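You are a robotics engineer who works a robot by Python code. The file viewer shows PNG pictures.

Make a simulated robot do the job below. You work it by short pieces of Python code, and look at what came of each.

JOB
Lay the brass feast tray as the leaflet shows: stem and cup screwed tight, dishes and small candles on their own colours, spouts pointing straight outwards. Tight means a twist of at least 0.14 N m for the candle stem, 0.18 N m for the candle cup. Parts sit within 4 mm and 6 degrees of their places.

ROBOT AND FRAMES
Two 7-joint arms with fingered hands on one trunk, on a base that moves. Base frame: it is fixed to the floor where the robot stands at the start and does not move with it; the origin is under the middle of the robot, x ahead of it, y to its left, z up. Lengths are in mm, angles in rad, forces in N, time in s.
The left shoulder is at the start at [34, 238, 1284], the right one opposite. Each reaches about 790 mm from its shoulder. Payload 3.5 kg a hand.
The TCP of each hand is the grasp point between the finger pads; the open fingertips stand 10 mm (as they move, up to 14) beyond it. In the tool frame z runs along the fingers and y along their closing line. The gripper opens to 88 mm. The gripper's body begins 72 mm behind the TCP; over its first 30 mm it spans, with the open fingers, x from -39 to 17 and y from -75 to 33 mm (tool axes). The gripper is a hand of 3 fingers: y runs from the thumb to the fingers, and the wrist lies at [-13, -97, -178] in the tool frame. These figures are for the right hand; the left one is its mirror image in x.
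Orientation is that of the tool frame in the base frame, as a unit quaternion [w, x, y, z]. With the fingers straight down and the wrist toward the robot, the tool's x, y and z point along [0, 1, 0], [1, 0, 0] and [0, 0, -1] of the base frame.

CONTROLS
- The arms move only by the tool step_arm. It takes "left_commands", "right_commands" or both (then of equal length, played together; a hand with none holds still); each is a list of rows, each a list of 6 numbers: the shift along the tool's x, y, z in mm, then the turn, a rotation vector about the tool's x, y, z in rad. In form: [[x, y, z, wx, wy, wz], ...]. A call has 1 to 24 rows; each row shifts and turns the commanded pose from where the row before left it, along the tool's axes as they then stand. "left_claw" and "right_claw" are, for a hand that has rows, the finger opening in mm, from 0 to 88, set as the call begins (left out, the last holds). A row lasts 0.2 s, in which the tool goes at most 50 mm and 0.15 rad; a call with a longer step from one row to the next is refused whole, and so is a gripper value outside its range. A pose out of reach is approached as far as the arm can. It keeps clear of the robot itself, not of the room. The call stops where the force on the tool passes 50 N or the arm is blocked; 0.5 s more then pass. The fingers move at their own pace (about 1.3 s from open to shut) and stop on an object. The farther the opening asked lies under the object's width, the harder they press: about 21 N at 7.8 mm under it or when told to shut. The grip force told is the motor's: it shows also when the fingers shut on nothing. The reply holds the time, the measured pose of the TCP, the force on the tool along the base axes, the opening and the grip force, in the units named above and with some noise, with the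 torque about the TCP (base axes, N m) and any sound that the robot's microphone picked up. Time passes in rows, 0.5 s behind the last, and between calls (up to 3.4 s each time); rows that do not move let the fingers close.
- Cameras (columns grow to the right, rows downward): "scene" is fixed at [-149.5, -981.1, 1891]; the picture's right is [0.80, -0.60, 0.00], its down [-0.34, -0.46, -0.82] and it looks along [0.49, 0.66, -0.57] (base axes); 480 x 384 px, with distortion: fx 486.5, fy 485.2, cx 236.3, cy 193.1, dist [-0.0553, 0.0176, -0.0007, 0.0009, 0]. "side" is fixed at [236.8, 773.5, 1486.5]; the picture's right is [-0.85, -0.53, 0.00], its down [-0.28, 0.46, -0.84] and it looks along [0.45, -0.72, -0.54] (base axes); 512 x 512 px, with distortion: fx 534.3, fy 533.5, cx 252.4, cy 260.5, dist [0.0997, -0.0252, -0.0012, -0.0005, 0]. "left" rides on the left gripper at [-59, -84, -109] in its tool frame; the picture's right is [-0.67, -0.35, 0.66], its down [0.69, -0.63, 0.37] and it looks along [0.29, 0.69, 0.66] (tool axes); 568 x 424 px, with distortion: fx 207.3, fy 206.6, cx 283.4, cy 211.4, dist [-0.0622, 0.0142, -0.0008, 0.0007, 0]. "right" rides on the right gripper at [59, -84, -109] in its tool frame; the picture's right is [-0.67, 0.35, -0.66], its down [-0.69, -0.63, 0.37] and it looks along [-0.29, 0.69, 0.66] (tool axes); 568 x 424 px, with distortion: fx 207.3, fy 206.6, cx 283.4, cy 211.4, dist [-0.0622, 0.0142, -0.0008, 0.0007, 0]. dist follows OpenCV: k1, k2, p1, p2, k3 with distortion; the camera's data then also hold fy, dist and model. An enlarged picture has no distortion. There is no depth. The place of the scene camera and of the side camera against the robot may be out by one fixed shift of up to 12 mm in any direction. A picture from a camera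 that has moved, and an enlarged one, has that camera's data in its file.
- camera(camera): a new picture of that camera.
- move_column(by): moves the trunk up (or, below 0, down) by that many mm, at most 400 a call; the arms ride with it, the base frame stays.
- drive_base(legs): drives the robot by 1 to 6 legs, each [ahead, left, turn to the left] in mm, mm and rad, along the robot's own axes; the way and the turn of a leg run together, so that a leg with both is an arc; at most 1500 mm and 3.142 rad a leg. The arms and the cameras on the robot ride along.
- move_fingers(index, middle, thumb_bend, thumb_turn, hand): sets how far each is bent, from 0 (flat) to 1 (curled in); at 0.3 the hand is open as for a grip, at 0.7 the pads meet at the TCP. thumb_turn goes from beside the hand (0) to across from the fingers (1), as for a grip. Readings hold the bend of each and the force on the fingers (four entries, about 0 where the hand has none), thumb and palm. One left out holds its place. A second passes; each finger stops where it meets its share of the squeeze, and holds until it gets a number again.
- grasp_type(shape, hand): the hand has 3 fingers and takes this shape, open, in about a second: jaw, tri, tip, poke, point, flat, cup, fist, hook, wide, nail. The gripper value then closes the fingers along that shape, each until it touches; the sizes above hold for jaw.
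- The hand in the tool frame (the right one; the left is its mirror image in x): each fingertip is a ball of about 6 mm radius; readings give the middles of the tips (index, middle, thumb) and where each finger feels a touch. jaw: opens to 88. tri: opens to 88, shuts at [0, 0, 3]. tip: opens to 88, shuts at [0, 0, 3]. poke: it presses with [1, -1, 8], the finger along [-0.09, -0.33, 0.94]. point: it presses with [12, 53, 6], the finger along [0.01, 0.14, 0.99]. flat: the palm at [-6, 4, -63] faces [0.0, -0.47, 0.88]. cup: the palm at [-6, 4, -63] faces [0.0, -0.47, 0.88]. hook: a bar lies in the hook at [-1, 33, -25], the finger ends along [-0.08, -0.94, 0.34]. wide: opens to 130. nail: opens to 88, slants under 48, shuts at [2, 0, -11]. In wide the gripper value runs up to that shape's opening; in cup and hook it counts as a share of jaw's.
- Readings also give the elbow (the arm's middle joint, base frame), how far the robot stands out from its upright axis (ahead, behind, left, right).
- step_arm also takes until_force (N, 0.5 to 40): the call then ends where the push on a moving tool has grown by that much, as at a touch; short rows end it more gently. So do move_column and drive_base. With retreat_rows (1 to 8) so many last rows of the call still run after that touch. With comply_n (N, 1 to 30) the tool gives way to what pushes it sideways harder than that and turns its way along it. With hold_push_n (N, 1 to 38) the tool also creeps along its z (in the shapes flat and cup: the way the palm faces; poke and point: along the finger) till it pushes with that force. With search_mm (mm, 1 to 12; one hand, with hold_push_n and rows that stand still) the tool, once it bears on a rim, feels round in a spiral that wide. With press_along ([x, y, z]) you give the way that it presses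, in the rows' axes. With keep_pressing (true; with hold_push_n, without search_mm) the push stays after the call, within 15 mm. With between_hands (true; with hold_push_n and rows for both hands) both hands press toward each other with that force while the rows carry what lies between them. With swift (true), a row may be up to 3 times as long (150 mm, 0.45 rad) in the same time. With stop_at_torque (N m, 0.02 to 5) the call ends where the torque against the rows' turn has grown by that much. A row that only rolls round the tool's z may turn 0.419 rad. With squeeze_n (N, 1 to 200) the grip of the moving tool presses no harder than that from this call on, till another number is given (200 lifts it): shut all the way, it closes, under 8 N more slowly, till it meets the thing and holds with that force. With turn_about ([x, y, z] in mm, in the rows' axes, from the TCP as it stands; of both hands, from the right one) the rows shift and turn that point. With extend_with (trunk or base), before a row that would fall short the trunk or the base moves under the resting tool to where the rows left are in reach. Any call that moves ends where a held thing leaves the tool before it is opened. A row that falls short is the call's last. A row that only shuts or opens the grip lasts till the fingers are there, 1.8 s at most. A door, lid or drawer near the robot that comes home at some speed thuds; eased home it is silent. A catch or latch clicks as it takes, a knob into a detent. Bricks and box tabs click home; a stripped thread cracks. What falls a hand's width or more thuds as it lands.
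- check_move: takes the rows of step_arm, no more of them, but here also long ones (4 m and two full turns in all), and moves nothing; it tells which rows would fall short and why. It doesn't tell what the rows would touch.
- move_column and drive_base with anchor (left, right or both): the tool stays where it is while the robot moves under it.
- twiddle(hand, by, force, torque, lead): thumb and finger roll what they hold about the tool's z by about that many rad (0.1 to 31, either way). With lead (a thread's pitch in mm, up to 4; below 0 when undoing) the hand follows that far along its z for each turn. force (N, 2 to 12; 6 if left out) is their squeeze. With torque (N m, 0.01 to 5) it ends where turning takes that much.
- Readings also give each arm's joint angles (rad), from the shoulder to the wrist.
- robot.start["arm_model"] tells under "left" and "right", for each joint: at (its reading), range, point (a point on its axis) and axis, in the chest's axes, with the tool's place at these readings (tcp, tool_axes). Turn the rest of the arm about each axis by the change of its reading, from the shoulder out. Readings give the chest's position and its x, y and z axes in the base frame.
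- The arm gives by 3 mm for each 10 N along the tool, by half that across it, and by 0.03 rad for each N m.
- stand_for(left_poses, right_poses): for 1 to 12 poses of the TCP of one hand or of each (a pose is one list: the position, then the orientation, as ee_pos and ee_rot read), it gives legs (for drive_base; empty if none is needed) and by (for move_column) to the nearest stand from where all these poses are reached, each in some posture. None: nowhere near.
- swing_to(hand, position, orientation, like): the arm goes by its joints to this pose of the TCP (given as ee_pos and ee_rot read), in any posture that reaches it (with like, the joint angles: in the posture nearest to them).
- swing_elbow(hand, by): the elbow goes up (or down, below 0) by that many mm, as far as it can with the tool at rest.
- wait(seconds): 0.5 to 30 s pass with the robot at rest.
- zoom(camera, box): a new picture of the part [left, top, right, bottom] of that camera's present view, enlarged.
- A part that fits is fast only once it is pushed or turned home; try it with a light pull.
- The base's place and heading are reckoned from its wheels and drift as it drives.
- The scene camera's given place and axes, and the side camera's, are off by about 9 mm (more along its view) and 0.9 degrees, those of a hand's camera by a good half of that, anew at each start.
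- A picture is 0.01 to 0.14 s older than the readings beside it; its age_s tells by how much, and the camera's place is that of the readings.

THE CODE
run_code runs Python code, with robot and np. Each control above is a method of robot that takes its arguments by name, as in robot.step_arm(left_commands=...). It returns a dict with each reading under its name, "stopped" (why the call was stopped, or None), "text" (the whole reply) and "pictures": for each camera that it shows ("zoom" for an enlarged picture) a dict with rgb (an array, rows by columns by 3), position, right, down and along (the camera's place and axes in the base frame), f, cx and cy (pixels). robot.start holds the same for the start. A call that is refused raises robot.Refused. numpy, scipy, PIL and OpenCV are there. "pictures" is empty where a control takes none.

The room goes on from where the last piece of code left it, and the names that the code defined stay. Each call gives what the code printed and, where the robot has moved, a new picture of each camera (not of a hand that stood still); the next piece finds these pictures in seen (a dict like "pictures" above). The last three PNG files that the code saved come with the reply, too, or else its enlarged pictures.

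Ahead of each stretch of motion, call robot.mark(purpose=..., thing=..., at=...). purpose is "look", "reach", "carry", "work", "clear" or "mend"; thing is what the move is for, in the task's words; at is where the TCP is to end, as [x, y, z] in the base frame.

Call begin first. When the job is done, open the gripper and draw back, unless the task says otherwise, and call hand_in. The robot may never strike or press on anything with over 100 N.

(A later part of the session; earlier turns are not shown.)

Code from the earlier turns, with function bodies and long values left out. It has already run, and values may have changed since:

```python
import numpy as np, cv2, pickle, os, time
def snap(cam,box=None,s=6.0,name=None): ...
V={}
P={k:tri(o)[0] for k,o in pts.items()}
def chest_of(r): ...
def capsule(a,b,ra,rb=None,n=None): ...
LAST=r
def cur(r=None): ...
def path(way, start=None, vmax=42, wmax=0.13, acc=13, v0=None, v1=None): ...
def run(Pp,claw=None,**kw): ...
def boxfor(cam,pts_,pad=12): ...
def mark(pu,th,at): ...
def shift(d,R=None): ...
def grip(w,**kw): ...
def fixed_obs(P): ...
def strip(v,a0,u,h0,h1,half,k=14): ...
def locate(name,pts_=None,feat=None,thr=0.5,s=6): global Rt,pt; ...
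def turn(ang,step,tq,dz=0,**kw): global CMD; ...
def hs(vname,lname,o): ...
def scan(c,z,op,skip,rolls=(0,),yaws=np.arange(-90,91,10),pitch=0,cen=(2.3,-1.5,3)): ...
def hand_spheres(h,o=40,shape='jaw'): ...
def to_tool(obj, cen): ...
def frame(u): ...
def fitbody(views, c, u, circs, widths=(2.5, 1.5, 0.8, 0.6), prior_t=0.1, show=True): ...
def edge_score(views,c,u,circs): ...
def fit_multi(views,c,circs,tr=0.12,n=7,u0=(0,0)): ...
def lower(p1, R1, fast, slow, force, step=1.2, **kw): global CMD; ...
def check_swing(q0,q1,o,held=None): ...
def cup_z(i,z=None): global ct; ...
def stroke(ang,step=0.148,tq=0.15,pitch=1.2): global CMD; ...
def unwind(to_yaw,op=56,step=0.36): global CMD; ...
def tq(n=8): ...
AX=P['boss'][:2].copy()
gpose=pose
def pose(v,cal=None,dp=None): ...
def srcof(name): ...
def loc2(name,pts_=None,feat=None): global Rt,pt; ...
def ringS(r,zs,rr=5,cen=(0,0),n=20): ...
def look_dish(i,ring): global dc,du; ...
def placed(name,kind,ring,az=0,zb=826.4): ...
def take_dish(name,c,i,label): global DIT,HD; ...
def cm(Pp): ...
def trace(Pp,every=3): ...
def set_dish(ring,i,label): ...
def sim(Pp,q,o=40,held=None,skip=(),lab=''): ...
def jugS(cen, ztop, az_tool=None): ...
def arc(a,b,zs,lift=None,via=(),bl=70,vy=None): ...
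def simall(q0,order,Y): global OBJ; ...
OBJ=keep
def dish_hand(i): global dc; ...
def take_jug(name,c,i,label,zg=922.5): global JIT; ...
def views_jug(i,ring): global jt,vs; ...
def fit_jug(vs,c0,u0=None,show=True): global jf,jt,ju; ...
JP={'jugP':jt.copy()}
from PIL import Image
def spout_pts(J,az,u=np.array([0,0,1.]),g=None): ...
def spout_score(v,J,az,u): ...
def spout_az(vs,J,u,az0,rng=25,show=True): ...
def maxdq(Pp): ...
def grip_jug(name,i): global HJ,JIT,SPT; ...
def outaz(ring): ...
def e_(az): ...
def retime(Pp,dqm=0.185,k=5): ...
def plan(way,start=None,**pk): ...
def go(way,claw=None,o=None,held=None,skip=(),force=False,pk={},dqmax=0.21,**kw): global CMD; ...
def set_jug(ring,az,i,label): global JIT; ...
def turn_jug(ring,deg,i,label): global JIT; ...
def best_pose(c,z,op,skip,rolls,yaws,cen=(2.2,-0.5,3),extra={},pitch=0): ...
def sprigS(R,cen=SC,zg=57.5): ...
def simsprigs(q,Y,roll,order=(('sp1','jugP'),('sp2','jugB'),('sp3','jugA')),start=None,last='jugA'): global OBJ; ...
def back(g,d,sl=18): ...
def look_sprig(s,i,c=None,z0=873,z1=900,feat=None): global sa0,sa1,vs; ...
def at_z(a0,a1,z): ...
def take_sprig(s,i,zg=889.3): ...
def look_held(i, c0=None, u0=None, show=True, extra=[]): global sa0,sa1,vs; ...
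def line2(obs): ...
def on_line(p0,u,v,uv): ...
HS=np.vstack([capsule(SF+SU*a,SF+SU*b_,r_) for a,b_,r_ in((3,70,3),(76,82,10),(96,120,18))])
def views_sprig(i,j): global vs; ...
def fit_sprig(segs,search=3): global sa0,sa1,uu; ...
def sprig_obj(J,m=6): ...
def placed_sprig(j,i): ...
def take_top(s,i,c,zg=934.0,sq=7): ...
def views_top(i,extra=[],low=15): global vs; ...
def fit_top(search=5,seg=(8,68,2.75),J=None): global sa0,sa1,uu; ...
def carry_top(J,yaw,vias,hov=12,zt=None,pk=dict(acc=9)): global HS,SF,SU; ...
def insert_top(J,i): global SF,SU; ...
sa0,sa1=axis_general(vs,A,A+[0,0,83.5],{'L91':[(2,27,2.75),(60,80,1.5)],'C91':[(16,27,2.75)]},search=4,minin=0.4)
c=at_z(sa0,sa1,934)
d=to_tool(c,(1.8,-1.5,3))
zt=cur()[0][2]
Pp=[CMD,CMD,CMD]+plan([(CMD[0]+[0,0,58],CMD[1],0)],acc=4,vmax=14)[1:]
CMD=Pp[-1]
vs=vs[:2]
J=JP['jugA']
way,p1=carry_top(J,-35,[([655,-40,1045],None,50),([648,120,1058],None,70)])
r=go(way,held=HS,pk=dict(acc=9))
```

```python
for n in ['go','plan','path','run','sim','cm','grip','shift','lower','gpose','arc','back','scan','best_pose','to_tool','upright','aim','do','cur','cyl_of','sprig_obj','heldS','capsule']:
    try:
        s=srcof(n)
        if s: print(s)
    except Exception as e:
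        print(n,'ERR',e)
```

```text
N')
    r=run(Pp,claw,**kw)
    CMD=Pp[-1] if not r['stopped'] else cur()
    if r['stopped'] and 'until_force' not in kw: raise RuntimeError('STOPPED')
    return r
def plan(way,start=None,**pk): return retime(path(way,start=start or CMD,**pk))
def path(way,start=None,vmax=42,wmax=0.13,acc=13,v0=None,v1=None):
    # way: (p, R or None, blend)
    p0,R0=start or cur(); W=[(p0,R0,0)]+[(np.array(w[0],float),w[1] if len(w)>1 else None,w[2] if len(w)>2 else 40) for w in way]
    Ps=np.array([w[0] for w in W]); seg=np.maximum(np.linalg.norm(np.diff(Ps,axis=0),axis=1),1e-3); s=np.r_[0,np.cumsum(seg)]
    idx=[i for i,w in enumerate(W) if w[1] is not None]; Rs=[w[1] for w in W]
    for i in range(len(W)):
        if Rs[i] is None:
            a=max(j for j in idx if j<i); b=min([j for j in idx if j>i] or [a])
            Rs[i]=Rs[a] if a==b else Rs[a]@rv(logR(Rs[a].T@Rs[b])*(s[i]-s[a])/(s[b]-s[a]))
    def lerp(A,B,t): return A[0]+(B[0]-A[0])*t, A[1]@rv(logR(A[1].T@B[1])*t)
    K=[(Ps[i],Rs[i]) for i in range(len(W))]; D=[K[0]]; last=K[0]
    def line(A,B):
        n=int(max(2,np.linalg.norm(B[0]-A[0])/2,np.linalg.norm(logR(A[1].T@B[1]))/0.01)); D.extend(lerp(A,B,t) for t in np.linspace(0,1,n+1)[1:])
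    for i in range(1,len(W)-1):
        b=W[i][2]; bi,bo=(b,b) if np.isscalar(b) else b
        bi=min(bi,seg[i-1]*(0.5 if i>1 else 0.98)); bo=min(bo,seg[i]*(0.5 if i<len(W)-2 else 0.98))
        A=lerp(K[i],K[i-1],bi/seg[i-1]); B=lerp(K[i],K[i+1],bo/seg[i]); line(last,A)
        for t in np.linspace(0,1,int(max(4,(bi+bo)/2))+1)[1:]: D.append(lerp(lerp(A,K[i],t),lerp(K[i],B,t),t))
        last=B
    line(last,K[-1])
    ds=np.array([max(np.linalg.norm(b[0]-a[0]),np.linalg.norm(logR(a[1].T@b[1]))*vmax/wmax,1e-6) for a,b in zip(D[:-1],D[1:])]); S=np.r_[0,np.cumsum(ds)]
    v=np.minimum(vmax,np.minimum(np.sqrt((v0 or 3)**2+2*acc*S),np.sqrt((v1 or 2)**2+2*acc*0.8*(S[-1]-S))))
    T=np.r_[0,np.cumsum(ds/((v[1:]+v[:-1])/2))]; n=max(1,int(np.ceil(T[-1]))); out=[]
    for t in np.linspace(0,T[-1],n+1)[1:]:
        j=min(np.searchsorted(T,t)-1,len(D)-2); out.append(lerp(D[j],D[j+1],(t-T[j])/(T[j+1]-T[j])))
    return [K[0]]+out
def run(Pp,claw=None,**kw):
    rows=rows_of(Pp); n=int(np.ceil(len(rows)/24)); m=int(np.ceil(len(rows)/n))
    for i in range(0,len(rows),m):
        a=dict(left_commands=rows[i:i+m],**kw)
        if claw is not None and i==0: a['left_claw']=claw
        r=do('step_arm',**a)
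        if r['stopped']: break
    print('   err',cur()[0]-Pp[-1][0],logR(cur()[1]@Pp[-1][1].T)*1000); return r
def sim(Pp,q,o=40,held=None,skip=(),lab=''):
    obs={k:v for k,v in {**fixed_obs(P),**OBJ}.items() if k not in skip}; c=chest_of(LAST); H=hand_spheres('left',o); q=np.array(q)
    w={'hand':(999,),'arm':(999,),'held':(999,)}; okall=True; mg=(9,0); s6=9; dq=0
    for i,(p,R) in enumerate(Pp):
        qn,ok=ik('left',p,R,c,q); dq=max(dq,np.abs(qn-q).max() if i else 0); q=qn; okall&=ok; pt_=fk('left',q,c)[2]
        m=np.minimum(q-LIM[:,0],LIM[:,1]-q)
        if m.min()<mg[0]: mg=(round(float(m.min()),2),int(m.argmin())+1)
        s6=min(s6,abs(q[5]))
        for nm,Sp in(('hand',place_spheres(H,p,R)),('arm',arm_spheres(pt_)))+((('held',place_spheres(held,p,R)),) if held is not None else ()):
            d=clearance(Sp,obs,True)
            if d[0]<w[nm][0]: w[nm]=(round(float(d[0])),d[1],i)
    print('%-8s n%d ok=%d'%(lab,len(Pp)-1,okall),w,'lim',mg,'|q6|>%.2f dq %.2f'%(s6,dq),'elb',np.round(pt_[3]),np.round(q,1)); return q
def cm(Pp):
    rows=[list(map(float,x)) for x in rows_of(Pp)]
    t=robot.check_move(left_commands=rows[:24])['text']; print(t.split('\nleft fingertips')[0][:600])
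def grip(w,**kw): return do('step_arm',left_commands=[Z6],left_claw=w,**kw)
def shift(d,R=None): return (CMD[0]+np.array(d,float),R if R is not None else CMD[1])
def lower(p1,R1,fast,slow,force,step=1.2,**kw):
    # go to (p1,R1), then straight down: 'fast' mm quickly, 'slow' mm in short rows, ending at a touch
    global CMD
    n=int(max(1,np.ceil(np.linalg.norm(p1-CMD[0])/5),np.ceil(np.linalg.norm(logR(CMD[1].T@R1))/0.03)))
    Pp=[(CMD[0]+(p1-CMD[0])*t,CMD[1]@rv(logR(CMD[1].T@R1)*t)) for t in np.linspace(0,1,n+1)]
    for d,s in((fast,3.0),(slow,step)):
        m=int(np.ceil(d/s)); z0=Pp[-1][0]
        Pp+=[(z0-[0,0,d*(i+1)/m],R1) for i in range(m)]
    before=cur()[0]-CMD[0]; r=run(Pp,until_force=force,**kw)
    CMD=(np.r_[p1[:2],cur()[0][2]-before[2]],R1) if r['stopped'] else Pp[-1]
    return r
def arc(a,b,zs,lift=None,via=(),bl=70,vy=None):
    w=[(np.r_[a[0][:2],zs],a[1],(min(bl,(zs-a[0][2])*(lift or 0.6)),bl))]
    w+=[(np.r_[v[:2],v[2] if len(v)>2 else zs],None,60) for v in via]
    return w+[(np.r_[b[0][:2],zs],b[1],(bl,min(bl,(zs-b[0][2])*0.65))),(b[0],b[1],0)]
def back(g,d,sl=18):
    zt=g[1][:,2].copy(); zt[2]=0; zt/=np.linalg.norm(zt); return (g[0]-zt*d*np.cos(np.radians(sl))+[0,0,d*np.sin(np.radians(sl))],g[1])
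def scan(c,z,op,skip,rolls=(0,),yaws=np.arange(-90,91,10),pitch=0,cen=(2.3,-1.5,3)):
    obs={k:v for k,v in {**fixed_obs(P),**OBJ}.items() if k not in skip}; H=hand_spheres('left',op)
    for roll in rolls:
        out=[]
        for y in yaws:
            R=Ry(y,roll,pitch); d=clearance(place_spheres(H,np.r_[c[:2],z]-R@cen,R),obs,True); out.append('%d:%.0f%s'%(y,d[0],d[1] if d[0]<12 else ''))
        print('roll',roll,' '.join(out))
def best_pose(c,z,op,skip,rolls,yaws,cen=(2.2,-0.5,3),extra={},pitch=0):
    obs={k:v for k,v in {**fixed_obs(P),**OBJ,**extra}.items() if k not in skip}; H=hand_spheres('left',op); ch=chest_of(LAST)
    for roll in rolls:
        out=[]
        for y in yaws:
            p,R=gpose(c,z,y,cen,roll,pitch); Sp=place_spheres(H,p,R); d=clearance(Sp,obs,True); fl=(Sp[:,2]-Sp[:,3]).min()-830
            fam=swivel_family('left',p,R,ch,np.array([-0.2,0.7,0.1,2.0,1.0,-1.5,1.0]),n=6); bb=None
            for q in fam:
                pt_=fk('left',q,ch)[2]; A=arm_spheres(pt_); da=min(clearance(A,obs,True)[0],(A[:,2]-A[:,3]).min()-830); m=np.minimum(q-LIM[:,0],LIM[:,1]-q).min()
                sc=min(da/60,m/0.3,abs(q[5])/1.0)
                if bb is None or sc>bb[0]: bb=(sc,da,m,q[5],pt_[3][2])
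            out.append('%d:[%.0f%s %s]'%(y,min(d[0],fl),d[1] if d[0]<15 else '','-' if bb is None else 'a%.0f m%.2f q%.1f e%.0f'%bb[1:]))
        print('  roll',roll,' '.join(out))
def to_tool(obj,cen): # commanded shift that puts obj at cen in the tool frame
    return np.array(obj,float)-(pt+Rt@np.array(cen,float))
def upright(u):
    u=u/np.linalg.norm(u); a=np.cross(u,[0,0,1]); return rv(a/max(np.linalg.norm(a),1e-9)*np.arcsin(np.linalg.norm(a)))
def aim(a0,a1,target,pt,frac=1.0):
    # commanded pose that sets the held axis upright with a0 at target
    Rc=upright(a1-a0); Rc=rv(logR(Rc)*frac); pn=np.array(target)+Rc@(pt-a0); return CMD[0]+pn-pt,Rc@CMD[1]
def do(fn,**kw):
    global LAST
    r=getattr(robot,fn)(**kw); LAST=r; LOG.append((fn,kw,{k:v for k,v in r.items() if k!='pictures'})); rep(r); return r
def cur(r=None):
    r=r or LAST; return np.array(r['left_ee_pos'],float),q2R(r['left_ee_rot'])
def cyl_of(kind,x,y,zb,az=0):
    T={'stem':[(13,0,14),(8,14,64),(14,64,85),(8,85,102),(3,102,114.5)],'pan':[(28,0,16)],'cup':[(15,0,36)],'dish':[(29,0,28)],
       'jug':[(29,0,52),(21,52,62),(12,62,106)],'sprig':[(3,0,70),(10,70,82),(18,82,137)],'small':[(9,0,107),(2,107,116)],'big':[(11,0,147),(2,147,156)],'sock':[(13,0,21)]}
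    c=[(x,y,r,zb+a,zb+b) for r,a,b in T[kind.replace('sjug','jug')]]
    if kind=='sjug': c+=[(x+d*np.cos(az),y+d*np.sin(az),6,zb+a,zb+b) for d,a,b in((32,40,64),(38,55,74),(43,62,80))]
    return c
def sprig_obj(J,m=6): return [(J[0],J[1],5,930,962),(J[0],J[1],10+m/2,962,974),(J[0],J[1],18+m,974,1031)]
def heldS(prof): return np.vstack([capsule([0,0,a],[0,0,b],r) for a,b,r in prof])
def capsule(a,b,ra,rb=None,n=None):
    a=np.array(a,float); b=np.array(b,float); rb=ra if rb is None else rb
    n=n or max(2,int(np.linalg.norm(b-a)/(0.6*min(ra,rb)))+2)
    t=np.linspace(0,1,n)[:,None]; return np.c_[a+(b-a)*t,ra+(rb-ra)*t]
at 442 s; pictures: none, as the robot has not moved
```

```python
for n in ['go','gpose','Ry','retime','loc2','snap','boxfor','lsnap','axis_general','views_top','fit_top','carry_top','insert_top','placed_sprig','fixed_obs','trace']:
    try:
        s=srcof(n)
        if s: print(s)
    except Exception as e:
        print(n,'ERR',e)
```

```text
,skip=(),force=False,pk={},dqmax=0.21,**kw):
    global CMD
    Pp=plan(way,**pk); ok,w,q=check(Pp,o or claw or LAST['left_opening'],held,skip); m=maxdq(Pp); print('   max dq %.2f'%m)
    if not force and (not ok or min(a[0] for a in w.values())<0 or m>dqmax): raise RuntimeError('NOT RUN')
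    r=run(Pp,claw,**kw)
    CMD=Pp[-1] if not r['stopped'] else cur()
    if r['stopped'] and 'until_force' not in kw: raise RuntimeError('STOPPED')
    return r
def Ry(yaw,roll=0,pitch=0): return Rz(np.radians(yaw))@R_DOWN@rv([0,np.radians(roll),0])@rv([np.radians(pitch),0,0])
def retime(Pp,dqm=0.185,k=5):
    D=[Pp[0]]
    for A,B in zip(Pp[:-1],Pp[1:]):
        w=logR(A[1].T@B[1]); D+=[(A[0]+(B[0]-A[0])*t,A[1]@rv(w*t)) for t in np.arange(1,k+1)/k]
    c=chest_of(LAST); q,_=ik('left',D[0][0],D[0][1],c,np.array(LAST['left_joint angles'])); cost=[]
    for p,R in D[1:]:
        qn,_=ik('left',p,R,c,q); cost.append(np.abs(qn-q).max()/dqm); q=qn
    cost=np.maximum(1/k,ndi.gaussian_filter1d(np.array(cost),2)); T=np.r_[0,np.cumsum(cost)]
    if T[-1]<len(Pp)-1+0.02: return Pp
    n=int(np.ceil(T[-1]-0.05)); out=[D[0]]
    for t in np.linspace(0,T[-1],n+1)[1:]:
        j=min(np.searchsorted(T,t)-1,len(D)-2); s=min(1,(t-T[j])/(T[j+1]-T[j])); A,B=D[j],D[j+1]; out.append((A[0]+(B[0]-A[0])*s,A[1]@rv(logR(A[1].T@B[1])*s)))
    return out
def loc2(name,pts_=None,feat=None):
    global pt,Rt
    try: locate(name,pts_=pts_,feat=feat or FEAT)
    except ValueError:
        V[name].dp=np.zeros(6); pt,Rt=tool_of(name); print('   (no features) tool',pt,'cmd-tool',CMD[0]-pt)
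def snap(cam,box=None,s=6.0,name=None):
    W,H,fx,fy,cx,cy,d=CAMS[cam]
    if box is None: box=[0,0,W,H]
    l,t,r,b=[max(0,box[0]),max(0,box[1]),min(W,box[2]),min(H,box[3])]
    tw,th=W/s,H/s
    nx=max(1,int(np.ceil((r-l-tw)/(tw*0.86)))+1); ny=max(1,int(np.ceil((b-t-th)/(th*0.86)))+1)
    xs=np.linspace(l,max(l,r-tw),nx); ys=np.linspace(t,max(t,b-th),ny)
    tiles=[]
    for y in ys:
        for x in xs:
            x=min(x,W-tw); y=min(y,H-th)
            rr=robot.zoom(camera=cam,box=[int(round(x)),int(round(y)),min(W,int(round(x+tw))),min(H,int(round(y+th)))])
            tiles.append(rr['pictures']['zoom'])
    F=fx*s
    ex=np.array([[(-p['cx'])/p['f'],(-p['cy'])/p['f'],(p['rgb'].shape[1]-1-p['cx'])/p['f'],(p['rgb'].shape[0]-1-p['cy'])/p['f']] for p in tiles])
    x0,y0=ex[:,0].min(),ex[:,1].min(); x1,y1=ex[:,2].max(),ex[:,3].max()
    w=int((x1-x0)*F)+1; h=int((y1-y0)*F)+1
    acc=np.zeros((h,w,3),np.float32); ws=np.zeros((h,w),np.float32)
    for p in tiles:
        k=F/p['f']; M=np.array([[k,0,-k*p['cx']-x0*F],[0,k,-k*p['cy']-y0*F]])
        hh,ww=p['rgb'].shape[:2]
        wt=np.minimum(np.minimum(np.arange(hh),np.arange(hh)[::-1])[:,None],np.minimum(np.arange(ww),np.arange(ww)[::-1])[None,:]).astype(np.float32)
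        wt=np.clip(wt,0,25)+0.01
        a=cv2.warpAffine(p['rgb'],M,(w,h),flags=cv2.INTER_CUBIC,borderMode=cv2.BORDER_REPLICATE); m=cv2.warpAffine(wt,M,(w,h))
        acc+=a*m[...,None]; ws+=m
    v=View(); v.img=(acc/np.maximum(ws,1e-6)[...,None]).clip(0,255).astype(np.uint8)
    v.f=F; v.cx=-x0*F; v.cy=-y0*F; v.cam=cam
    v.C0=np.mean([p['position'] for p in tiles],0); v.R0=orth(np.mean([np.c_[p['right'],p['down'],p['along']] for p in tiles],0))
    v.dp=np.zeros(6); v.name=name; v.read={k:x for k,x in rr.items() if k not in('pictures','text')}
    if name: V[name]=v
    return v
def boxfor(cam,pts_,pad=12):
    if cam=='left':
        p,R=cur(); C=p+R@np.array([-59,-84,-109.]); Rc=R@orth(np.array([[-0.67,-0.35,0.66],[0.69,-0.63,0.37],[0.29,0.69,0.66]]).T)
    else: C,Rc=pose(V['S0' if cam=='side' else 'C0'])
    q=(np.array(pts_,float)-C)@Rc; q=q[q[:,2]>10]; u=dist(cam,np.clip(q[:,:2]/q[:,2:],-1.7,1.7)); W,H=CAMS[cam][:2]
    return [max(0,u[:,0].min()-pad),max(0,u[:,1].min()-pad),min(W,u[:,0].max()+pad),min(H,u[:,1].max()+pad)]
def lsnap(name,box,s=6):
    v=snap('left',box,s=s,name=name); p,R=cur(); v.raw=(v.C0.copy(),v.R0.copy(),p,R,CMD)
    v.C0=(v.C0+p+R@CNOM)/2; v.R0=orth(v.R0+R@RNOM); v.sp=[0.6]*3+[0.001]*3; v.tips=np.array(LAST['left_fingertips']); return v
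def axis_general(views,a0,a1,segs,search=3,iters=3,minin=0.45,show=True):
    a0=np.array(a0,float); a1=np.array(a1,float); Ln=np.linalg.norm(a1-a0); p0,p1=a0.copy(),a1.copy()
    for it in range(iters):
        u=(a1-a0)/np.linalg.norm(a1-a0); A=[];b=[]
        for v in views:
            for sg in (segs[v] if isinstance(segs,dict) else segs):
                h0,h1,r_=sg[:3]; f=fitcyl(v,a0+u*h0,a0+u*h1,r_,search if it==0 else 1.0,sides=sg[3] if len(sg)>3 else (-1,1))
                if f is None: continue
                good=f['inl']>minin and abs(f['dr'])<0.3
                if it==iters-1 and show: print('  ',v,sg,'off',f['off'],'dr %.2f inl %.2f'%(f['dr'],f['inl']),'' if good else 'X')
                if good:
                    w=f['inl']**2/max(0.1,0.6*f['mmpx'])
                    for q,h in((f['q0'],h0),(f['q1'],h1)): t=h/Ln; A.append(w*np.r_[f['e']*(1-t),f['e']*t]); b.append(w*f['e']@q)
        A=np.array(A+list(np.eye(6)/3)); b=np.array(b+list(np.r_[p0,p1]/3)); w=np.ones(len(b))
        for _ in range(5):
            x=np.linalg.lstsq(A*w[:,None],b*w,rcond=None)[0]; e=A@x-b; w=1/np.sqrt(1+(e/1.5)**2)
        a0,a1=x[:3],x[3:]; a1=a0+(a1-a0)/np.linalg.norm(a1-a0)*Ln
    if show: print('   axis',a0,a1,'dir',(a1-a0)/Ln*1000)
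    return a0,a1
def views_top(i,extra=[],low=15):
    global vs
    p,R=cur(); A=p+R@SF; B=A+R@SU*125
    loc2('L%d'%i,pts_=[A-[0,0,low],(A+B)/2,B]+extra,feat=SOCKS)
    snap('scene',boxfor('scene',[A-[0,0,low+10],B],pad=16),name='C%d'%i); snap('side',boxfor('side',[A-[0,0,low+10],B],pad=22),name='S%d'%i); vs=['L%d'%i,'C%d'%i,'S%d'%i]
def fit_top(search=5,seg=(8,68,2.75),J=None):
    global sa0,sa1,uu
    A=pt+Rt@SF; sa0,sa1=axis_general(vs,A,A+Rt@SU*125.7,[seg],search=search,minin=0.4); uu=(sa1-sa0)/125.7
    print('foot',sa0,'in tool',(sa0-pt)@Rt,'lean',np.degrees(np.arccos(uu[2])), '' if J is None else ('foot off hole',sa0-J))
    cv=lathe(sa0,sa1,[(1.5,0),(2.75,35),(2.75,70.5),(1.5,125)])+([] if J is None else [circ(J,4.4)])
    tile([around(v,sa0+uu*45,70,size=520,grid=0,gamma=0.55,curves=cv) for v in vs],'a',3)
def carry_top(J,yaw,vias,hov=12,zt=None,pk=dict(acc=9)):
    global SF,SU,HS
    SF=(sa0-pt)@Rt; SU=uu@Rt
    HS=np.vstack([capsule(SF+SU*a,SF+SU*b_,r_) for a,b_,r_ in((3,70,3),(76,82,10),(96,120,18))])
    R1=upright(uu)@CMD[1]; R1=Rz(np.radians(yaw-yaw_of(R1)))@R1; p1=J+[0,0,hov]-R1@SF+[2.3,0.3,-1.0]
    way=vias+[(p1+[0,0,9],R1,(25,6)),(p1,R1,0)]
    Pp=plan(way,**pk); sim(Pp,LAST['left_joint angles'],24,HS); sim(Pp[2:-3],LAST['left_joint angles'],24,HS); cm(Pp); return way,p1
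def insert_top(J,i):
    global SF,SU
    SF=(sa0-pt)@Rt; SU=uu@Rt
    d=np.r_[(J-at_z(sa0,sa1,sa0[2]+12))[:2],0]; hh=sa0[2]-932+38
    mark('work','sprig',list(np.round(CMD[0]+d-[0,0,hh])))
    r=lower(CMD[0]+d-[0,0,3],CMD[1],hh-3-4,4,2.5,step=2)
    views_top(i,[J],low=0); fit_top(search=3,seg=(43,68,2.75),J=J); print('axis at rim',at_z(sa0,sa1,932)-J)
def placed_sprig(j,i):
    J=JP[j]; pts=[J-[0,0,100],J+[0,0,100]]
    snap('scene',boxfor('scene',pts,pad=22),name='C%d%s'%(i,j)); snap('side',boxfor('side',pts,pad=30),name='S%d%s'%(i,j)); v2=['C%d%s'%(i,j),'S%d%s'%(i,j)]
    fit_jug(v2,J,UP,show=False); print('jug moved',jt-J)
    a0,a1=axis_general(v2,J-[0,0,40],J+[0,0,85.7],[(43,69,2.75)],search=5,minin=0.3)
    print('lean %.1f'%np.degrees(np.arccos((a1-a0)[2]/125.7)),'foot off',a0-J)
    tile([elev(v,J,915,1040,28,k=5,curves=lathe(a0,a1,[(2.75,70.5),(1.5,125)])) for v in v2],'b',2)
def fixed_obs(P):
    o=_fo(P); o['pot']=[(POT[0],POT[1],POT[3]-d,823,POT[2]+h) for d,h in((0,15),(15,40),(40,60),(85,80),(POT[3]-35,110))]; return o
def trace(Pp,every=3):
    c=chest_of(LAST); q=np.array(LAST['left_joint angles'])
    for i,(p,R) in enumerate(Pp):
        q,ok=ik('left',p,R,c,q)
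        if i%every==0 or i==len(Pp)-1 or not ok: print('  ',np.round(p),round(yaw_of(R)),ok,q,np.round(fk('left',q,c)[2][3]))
at 442 s; pictures: none, as the robot has not moved
```

```python
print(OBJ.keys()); print(fixed_obs(P).keys()); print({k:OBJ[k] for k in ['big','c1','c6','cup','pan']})
print({k:v for k,v in fixed_obs(P).items() if 'block' in k or 'leaf' in k})
OB2={'sjugA':sprig_obj(JP['jugA'])}
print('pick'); best_pose(P['big'],948,48,('big',),(0,),np.arange(-90,16,15),cen=(2.2,-1.5,3),extra=OB2)
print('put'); best_pose(AX,1079,48,('big',),(0,),np.arange(-75,46,15),cen=(2.2,-1.5,3),extra=OB2)
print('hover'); best_pose(AX,1079+40,48,('big',),(0,),np.arange(-75,46,15),cen=(2.2,-1.5,3),extra=OB2)
print(srcof('check')); print(srcof('rep')); print(srcof('mark')); print(srcof('locate')); print(srcof('fitcyl'))
print(chest_of(LAST))
```

```text
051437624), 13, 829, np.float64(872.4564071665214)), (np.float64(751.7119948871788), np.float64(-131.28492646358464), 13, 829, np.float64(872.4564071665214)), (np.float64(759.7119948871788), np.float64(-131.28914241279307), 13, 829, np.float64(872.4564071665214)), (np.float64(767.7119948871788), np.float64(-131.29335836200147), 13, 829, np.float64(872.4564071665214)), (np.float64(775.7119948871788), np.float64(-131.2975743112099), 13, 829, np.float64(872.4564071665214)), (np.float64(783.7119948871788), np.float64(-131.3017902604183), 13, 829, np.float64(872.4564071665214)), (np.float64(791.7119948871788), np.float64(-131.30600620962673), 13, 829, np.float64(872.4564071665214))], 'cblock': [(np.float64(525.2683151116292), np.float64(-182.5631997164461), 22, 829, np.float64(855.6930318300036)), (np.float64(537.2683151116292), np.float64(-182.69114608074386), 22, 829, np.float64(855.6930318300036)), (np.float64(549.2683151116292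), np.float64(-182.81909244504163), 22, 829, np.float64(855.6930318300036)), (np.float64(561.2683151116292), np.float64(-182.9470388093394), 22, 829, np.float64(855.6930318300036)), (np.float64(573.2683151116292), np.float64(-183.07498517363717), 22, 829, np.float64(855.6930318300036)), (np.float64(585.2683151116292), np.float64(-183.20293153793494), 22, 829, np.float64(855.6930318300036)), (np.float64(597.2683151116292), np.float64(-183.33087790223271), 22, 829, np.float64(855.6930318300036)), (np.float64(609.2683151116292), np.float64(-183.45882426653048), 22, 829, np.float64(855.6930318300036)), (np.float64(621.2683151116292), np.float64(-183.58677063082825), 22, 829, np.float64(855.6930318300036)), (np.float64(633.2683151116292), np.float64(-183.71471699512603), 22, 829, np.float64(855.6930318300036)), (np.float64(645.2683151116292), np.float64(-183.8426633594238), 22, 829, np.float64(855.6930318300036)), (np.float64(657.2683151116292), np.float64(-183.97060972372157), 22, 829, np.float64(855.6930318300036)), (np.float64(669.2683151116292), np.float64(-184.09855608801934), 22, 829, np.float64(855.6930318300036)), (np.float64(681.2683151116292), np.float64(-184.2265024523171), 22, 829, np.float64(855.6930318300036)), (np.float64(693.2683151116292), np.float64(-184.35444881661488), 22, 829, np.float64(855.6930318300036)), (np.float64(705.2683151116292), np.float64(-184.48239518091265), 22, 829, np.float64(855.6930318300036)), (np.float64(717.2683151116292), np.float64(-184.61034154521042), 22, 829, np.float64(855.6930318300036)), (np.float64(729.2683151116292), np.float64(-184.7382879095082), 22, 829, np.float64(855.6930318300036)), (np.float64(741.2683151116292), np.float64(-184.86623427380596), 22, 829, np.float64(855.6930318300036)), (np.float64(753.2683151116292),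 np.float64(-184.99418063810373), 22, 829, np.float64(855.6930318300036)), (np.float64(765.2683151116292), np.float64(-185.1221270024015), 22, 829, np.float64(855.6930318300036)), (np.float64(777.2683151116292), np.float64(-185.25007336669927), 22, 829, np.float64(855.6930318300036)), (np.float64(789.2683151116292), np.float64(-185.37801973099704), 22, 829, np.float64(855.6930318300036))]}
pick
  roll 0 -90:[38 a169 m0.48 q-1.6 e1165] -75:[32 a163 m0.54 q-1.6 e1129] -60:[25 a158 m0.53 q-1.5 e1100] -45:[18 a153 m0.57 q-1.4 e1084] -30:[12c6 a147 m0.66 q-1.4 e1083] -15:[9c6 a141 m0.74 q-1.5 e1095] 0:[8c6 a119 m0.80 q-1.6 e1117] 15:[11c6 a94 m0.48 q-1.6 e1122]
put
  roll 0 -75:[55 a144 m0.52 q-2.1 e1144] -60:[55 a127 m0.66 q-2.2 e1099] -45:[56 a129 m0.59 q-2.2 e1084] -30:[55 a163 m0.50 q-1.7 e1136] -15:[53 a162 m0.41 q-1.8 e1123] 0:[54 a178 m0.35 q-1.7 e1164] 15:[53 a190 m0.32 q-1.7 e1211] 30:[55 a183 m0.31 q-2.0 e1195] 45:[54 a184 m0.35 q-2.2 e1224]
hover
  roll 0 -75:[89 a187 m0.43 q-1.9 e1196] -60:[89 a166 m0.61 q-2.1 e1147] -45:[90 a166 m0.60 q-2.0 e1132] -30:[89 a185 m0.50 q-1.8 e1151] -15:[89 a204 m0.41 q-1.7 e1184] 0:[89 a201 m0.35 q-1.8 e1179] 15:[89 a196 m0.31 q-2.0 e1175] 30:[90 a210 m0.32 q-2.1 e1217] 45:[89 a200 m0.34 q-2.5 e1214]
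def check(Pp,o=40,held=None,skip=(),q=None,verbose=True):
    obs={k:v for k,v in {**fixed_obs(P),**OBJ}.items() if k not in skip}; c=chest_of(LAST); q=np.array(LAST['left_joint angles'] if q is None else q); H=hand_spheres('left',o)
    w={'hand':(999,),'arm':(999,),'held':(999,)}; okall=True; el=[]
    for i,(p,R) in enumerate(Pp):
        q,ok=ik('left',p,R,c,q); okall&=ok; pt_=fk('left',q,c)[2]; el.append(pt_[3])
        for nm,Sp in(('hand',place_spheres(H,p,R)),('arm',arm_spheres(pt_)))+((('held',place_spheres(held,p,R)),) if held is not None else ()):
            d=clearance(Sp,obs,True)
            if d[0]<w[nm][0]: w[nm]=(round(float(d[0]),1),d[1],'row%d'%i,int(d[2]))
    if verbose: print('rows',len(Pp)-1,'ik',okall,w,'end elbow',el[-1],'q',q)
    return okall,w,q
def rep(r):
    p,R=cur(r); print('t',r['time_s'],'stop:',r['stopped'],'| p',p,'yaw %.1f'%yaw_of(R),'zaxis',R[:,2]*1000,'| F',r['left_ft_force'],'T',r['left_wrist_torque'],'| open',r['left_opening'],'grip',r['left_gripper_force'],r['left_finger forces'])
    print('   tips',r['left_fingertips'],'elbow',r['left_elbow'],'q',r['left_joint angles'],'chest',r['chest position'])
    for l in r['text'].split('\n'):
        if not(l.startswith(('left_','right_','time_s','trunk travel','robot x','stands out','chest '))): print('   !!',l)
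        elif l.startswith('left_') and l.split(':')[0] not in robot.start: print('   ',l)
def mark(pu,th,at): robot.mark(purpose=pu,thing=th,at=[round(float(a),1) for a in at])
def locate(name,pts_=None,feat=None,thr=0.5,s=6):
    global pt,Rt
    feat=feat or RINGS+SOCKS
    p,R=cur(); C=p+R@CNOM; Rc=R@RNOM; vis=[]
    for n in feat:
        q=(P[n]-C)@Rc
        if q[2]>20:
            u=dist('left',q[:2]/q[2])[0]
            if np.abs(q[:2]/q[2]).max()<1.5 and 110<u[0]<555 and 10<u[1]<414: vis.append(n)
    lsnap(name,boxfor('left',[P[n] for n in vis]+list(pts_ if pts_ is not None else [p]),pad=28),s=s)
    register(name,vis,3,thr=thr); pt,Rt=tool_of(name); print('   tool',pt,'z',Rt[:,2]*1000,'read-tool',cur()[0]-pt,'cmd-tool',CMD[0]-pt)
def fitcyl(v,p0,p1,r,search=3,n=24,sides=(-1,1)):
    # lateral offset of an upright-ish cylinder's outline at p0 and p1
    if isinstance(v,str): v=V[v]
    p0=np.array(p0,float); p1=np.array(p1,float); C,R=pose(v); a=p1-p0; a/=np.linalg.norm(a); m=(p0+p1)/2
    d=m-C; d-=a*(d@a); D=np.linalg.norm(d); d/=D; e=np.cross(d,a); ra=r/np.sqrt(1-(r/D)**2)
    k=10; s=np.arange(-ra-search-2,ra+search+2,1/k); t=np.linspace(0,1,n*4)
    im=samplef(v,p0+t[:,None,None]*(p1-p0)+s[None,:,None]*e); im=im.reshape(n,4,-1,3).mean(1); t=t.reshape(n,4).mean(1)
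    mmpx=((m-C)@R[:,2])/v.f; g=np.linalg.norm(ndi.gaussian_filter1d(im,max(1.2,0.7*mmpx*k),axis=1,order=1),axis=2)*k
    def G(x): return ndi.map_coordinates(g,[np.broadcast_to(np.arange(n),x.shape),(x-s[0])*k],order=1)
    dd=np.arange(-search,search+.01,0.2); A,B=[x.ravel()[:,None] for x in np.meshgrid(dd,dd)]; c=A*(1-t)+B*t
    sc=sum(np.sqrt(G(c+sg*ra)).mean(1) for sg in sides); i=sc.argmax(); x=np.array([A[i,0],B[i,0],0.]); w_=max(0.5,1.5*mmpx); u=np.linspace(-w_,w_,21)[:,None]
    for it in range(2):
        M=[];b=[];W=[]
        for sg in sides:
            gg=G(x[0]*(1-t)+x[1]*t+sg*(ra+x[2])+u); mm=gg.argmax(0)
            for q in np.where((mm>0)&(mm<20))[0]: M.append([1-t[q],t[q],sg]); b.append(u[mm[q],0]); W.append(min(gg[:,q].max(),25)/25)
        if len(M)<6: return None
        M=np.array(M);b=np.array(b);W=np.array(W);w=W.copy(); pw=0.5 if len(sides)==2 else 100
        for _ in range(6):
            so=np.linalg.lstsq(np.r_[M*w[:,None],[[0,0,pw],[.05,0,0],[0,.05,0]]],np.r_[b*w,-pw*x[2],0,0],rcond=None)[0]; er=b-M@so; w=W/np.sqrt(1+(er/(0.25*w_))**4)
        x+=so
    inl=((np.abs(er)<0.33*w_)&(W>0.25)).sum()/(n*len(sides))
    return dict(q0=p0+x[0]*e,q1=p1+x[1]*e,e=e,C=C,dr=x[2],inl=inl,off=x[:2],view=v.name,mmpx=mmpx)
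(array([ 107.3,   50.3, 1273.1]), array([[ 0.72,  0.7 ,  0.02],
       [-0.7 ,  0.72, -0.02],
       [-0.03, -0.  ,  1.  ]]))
at 442 s; pictures: none, as the robot has not moved
```

```python
v1=snap('scene',boxfor('scene',[[500,-185,826],[820,-185,990]],pad=10),name='C95'); 
Image.fromarray(v1.img).save('a.png'); print(v1.img.shape)
print([k for k in V.keys()][:40])
```

```text
(617, 630, 3)
['S0', 'C0', 'L0', 'R0', 'Cw', 'Rw', 'Lw', 'S0h', 'C0h', 'L1', 'C1', 'S1', 'Ch', 'Lh', 'L1b', 'L2', 'S2', 'C2', 'L3', 'S3', 'C3', 'L4', 'S4', 'C4', 'L5', 'S5', 'C5', 'L6', 'S6', 'C6', 'L7', 'S7', 'C7', 'L8', 'S8', 'C8', 'L8b', 'L9', 'C9', 'L10']
at 442 s; pictures: a.png
```

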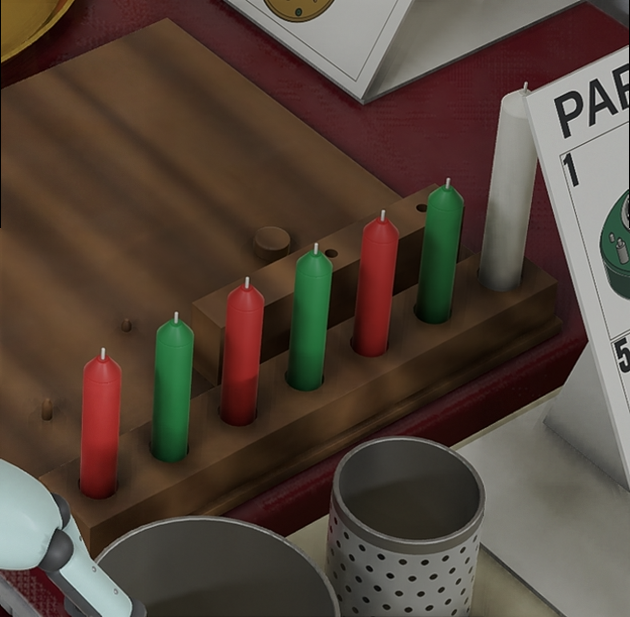

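```python
fo=fixed_obs(P); print([k for k in fo]); 
for k in fo:
    if 'leaf' in k: 
        a=np.array(fo[k]); print(k,a.min(0),a.max(0))
v=snap('scene',s=2.5); Image.fromarray(v.img).save('a.png'); print(v.img.shape)
```

```text
['leaflet', 'parleaf', 'pot', 'perf', 'sblock', 'cblock', 'sockR1', 'sockR2', 'sockR3', 'sockG1', 'sockG2', 'sockG3']
leaflet [897.54   0.    20.   828.   852.  ] [1036.74  400.     20.   1068.   1092.  ]
parleaf [ 670.  -477.5   20.   845.   875. ] [ 895.  -357.5   20.  1085.  1115. ]
(982, 1228, 3)
at 442 s; pictures: a.png
```

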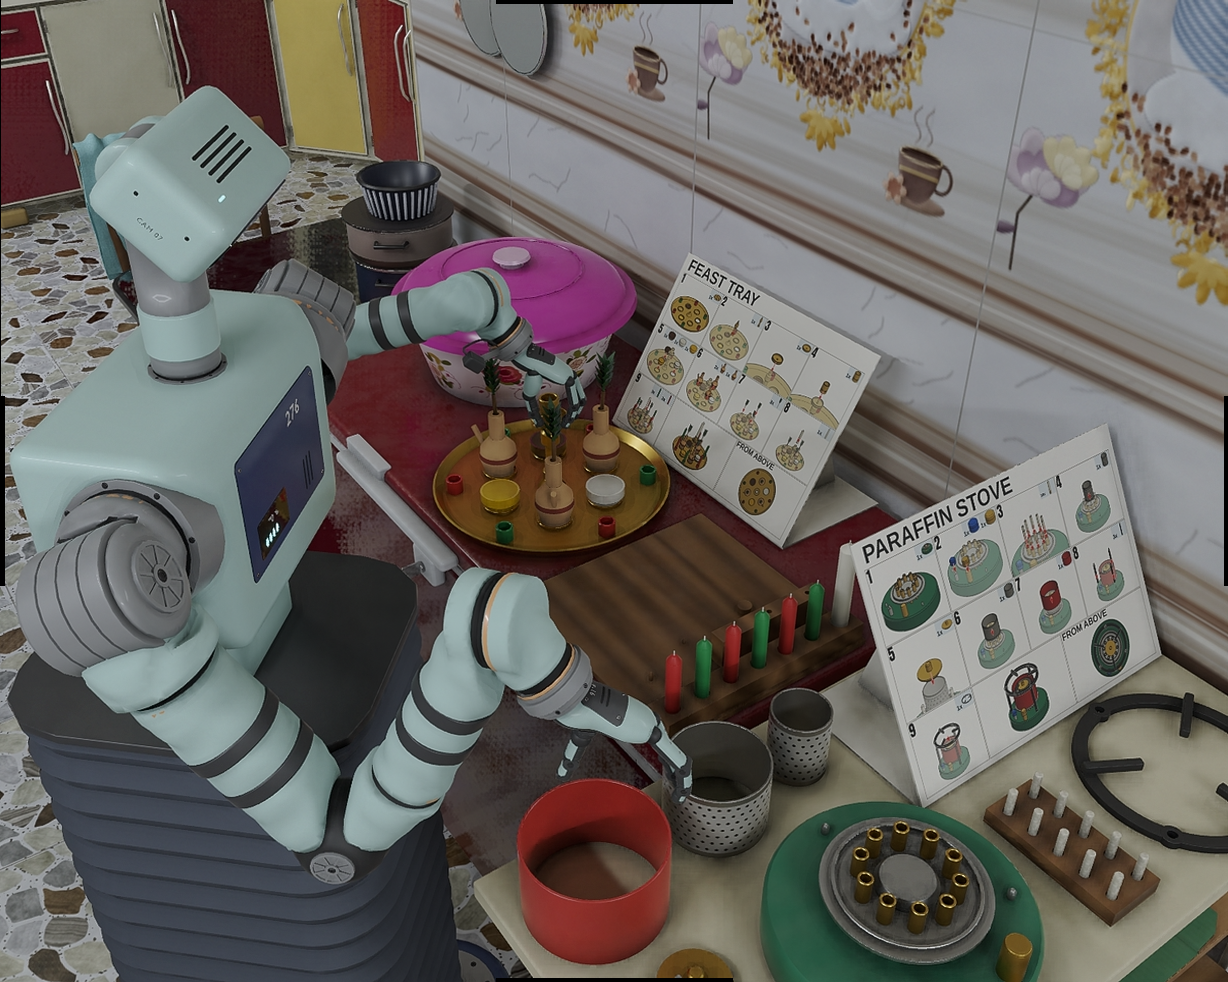

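```python
v=snap('scene',[238,98,348,218],s=6); im=cv2.resize(v.img,None,fx=1.6,fy=1.6,interpolation=cv2.INTER_CUBIC); Image.fromarray(im).save('a.png'); print(im.shape)
```

```text
(1158, 1062, 3)
at 442 s; pictures: a.png
```

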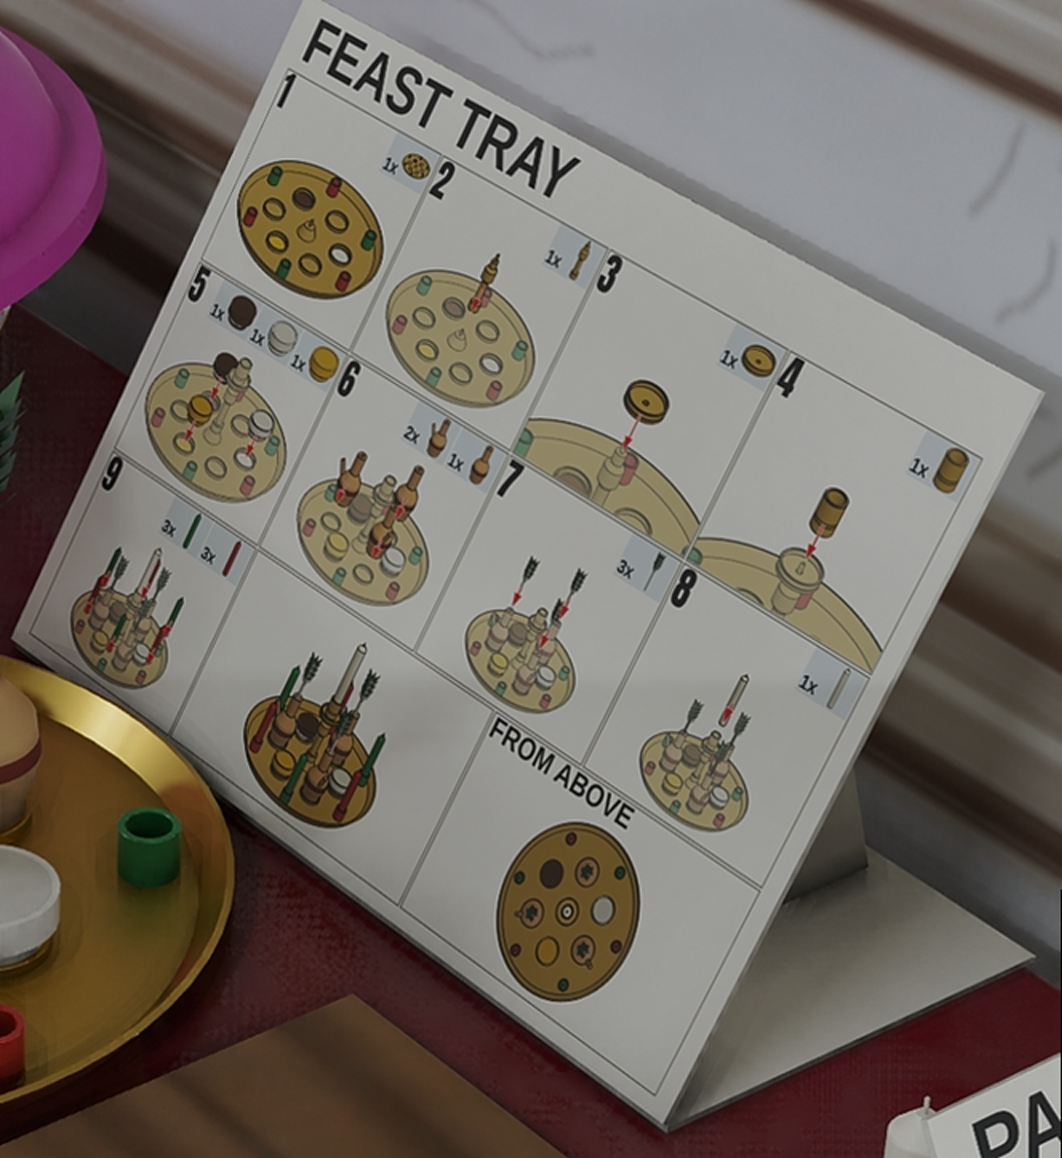

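```python
OBJ['sjugA']=sprig_obj(JP['jugA'])
CEN=(2.2,-1.5,3)
gB=gpose(P['big'],949,-55,CEN); off=np.array([2.5,0,-1.5])
hB=(gB[0]+off+[0,0,30],gB[1])
way=[(CMD[0]+[0,0,78],CMD[1],(22,50)),(np.r_[hB[0][:2],1055],hB[1],(90,45)),(hB[0],hB[1],0)]
Pp=plan(way); q=sim(Pp,LAST['left_joint angles'],54,skip=('sjugA','big'),lab='to big'); sim(Pp[3:],LAST['left_joint angles'],54,skip=('big',)); trace(Pp,2); cm(Pp)
print([np.round(p[0]) for p in Pp[:7]])
# carry
HB=capsule([2.2,-1.5,-10],[2.2,-1.5,112],11)
for yw in (-45,-30,-15,0):
    gP=gpose(AX,982+12+121,yw,CEN)
    w2=[(gB[0]+[0,0,75],gB[1],(35,60)),(np.r_[(gB[0][:2]*0.55+gP[0][:2]*0.45)+[-25,0],1160],None,90),(np.r_[gP[0][:2],1165],gP[1],(50,25)),(gP[0],gP[1],0)]
    Pq=retime(path(w2,start=gB)); sim(Pq[3:],q,24,HB,skip=('big',),lab='put%d'%yw)
```

```text
to big   n18 ok=1 {'hand': (41, 'c6', 18), 'arm': (119, 'sjugB', 10), 'held': (999,)} lim (0.26, 4) |q6|>1.22 dq 0.18 elb [ 576.  127. 1144.] [ 0.9  0.7 -0.5  1.   1.2 -1.2  0.4]
         n15 ok=1 {'hand': (16, 'sjugA', 0), 'arm': (85, 'sjugA', 9), 'held': (999,)} lim (0.26, 4) |q6|>1.22 dq 0.18 elb [ 575.  127. 1144.] [ 0.9  0.7 -0.5  1.   1.2 -1.2  0.4]
   [646. 240. 996.] -35 True [-0.63  0.74  0.71  2.2   1.45 -1.42  0.43] [ 334.  452. 1108.]
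   [ 646.  240. 1026.] -35 True [-0.66  0.81  0.78  2.23  1.54 -1.46  0.5 ] [ 344.  462. 1127.]
   [ 657.  207. 1071.] -37 True [-0.61  1.    0.79  2.25  1.62 -1.51  0.67] [ 390.  466. 1160.]
   [ 683.  132. 1069.] -40 True [-0.37  1.18  0.51  2.18  1.54 -1.47  0.8 ] [ 461.  435. 1175.]
   [ 708.   61. 1066.] -43 True [-0.02  1.27  0.15  2.06  1.48 -1.42  0.87] [ 519.  389. 1186.]
   [ 732.   -9. 1063.] -47 True [ 0.34  1.19 -0.15  1.89  1.44 -1.46  0.86] [ 559.  325. 1175.]
   [ 759.  -84. 1060.] -50 True [ 0.62  1.02 -0.32  1.64  1.39 -1.5   0.77] [ 583.  247. 1162.]
   [ 784. -157. 1048.] -54 True [ 0.84  0.82 -0.41  1.31  1.31 -1.44  0.58] [ 589.  166. 1161.]
   [ 795. -188. 1003.] -55 True [ 0.89  0.7  -0.45  1.09  1.23 -1.28  0.42] [ 580.  129. 1152.]
   [ 795. -188.  980.] -55 True [ 0.87  0.68 -0.46  1.05  1.2  -1.22  0.38] [ 576.  127. 1144.]
every row is in reach
[array([646., 240., 996.]), array([ 646.,  240., 1005.]), array([ 646.,  240., 1026.]), array([ 647.,  238., 1058.]), array([ 657.,  207., 1071.]), array([ 670.,  169., 1071.]), array([ 683.,  132., 1069.])]
put-45   n17 ok=1 {'hand': (66, 'c6', 0), 'arm': (89, 'sjugA', 2), 'held': (13, 'cup', 17)} lim (0.49, 4) |q6|>1.32 dq 0.23 elb [ 391.  458. 1144.] [-0.5  0.9  1.1  1.9  2.1 -1.9  0.3]
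put-30   n17 ok=1 {'hand': (66, 'c6', 0), 'arm': (89, 'sjugA', 2), 'held': (13, 'cup', 17)} lim (0.43, 4) |q6|>1.32 dq 0.24 elb [ 383.  457. 1138.] [-0.5  0.9  1.1  2.   1.9 -1.9  0.5]
put-15   n17 ok=1 {'hand': (66, 'c6', 0), 'arm': (88, 'sjugA', 2), 'held': (13, 'cup', 17)} lim (0.38, 4) |q6|>1.32 dq 0.25 elb [ 381.  457. 1136.] [-0.5  0.9  1.1  2.1  1.7 -1.9  0.8]
put0     n17 ok=1 {'hand': (66, 'c6', 0), 'arm': (88, 'sjugA', 2), 'held': (13, 'cup', 17)} lim (0.33, 4) |q6|>1.32 dq 0.26 elb [ 385.  459. 1142.] [-0.6  0.9  1.1  2.2  1.6 -2.   1.2]
at 442 s; pictures: scene, side
```

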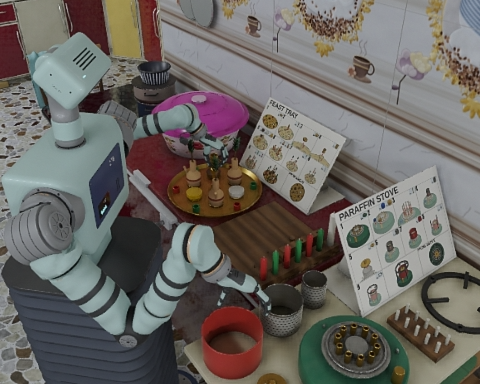

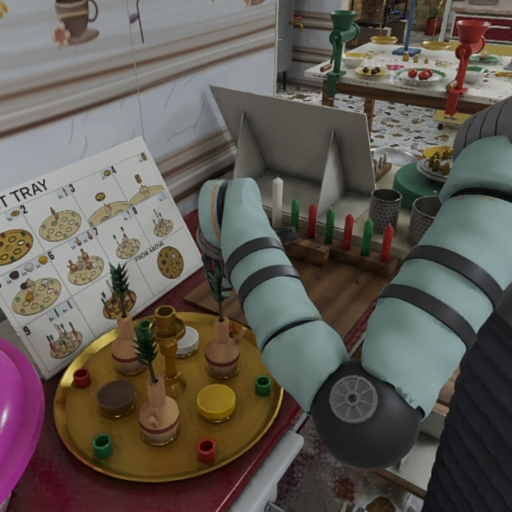

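```python
mark('clear','sprig',CMD[0]+[0,0,62]); grip(54)
mark('reach','big candle',hB[0]); r=go(way,skip=('sjugA','big'),o=54)
```

```text
t 443.7 stop: None | p [642.5 239.7 997.6] yaw -35.2 zaxis [  -3.42  -10.78 -999.94] | F [0.9, -0.4, -0.1] T [0.04, 0.0, 0.02] | open 55.8 grip 0.1 [0.0, 0.1, 0.0, 0.0, 0.0, 0.0]
   tips [[-5.2, 32.4, 3.7], [10.0, 32.8, 2.3], [0.4, -33.6, 3.1]] elbow [330.4, 450.1, 1110.0] q [-0.646, 0.74, 0.723, 2.217, 1.461, -1.426, 0.426] chest [107.4, 50.3, 1273.1]
    left_mean force: [0.11, -0.03, 0.23]
   !! left joints allow a turn about the tool's z of: [4.538, -1.222]
rows 18 ik True {'hand': (41.2, 'c6', 'row18', 20), 'arm': (118.7, 'sjugB', 'row10', 12), 'held': (999,)} end elbow [ 575.76  127.13 1144.14] q [ 0.87  0.68 -0.46  1.05  1.2  -1.22  0.38]
   max dq 0.18
t 448.3 stop: None | p [ 790.  -189.2  982.7] yaw -55.0 zaxis [    1.91     0.6  -1000.  ] | F [1.1, 0.5, 0.8] T [-0.01, 0.03, 0.01] | open 55.7 grip 0.1 [0.0, 0.0, 0.0, 0.1, 0.1, 0.0]
   tips [[-4.9, 33.5, 4.2], [10.0, 32.8, 2.3], [0.4, -33.6, 3.1]] elbow [574.7, 133.4, 1143.6] q [0.846, 0.693, -0.449, 1.114, 1.194, -1.251, 0.424] chest [107.2, 46.9, 1272.7]
   !! left joints allow a turn about the tool's z of: [0.698, -1.571]
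   err [-4.6  -1.29  2.2 ] [ 0.6  -1.91  0.39]
at 448 s; pictures: scene, left, side
```

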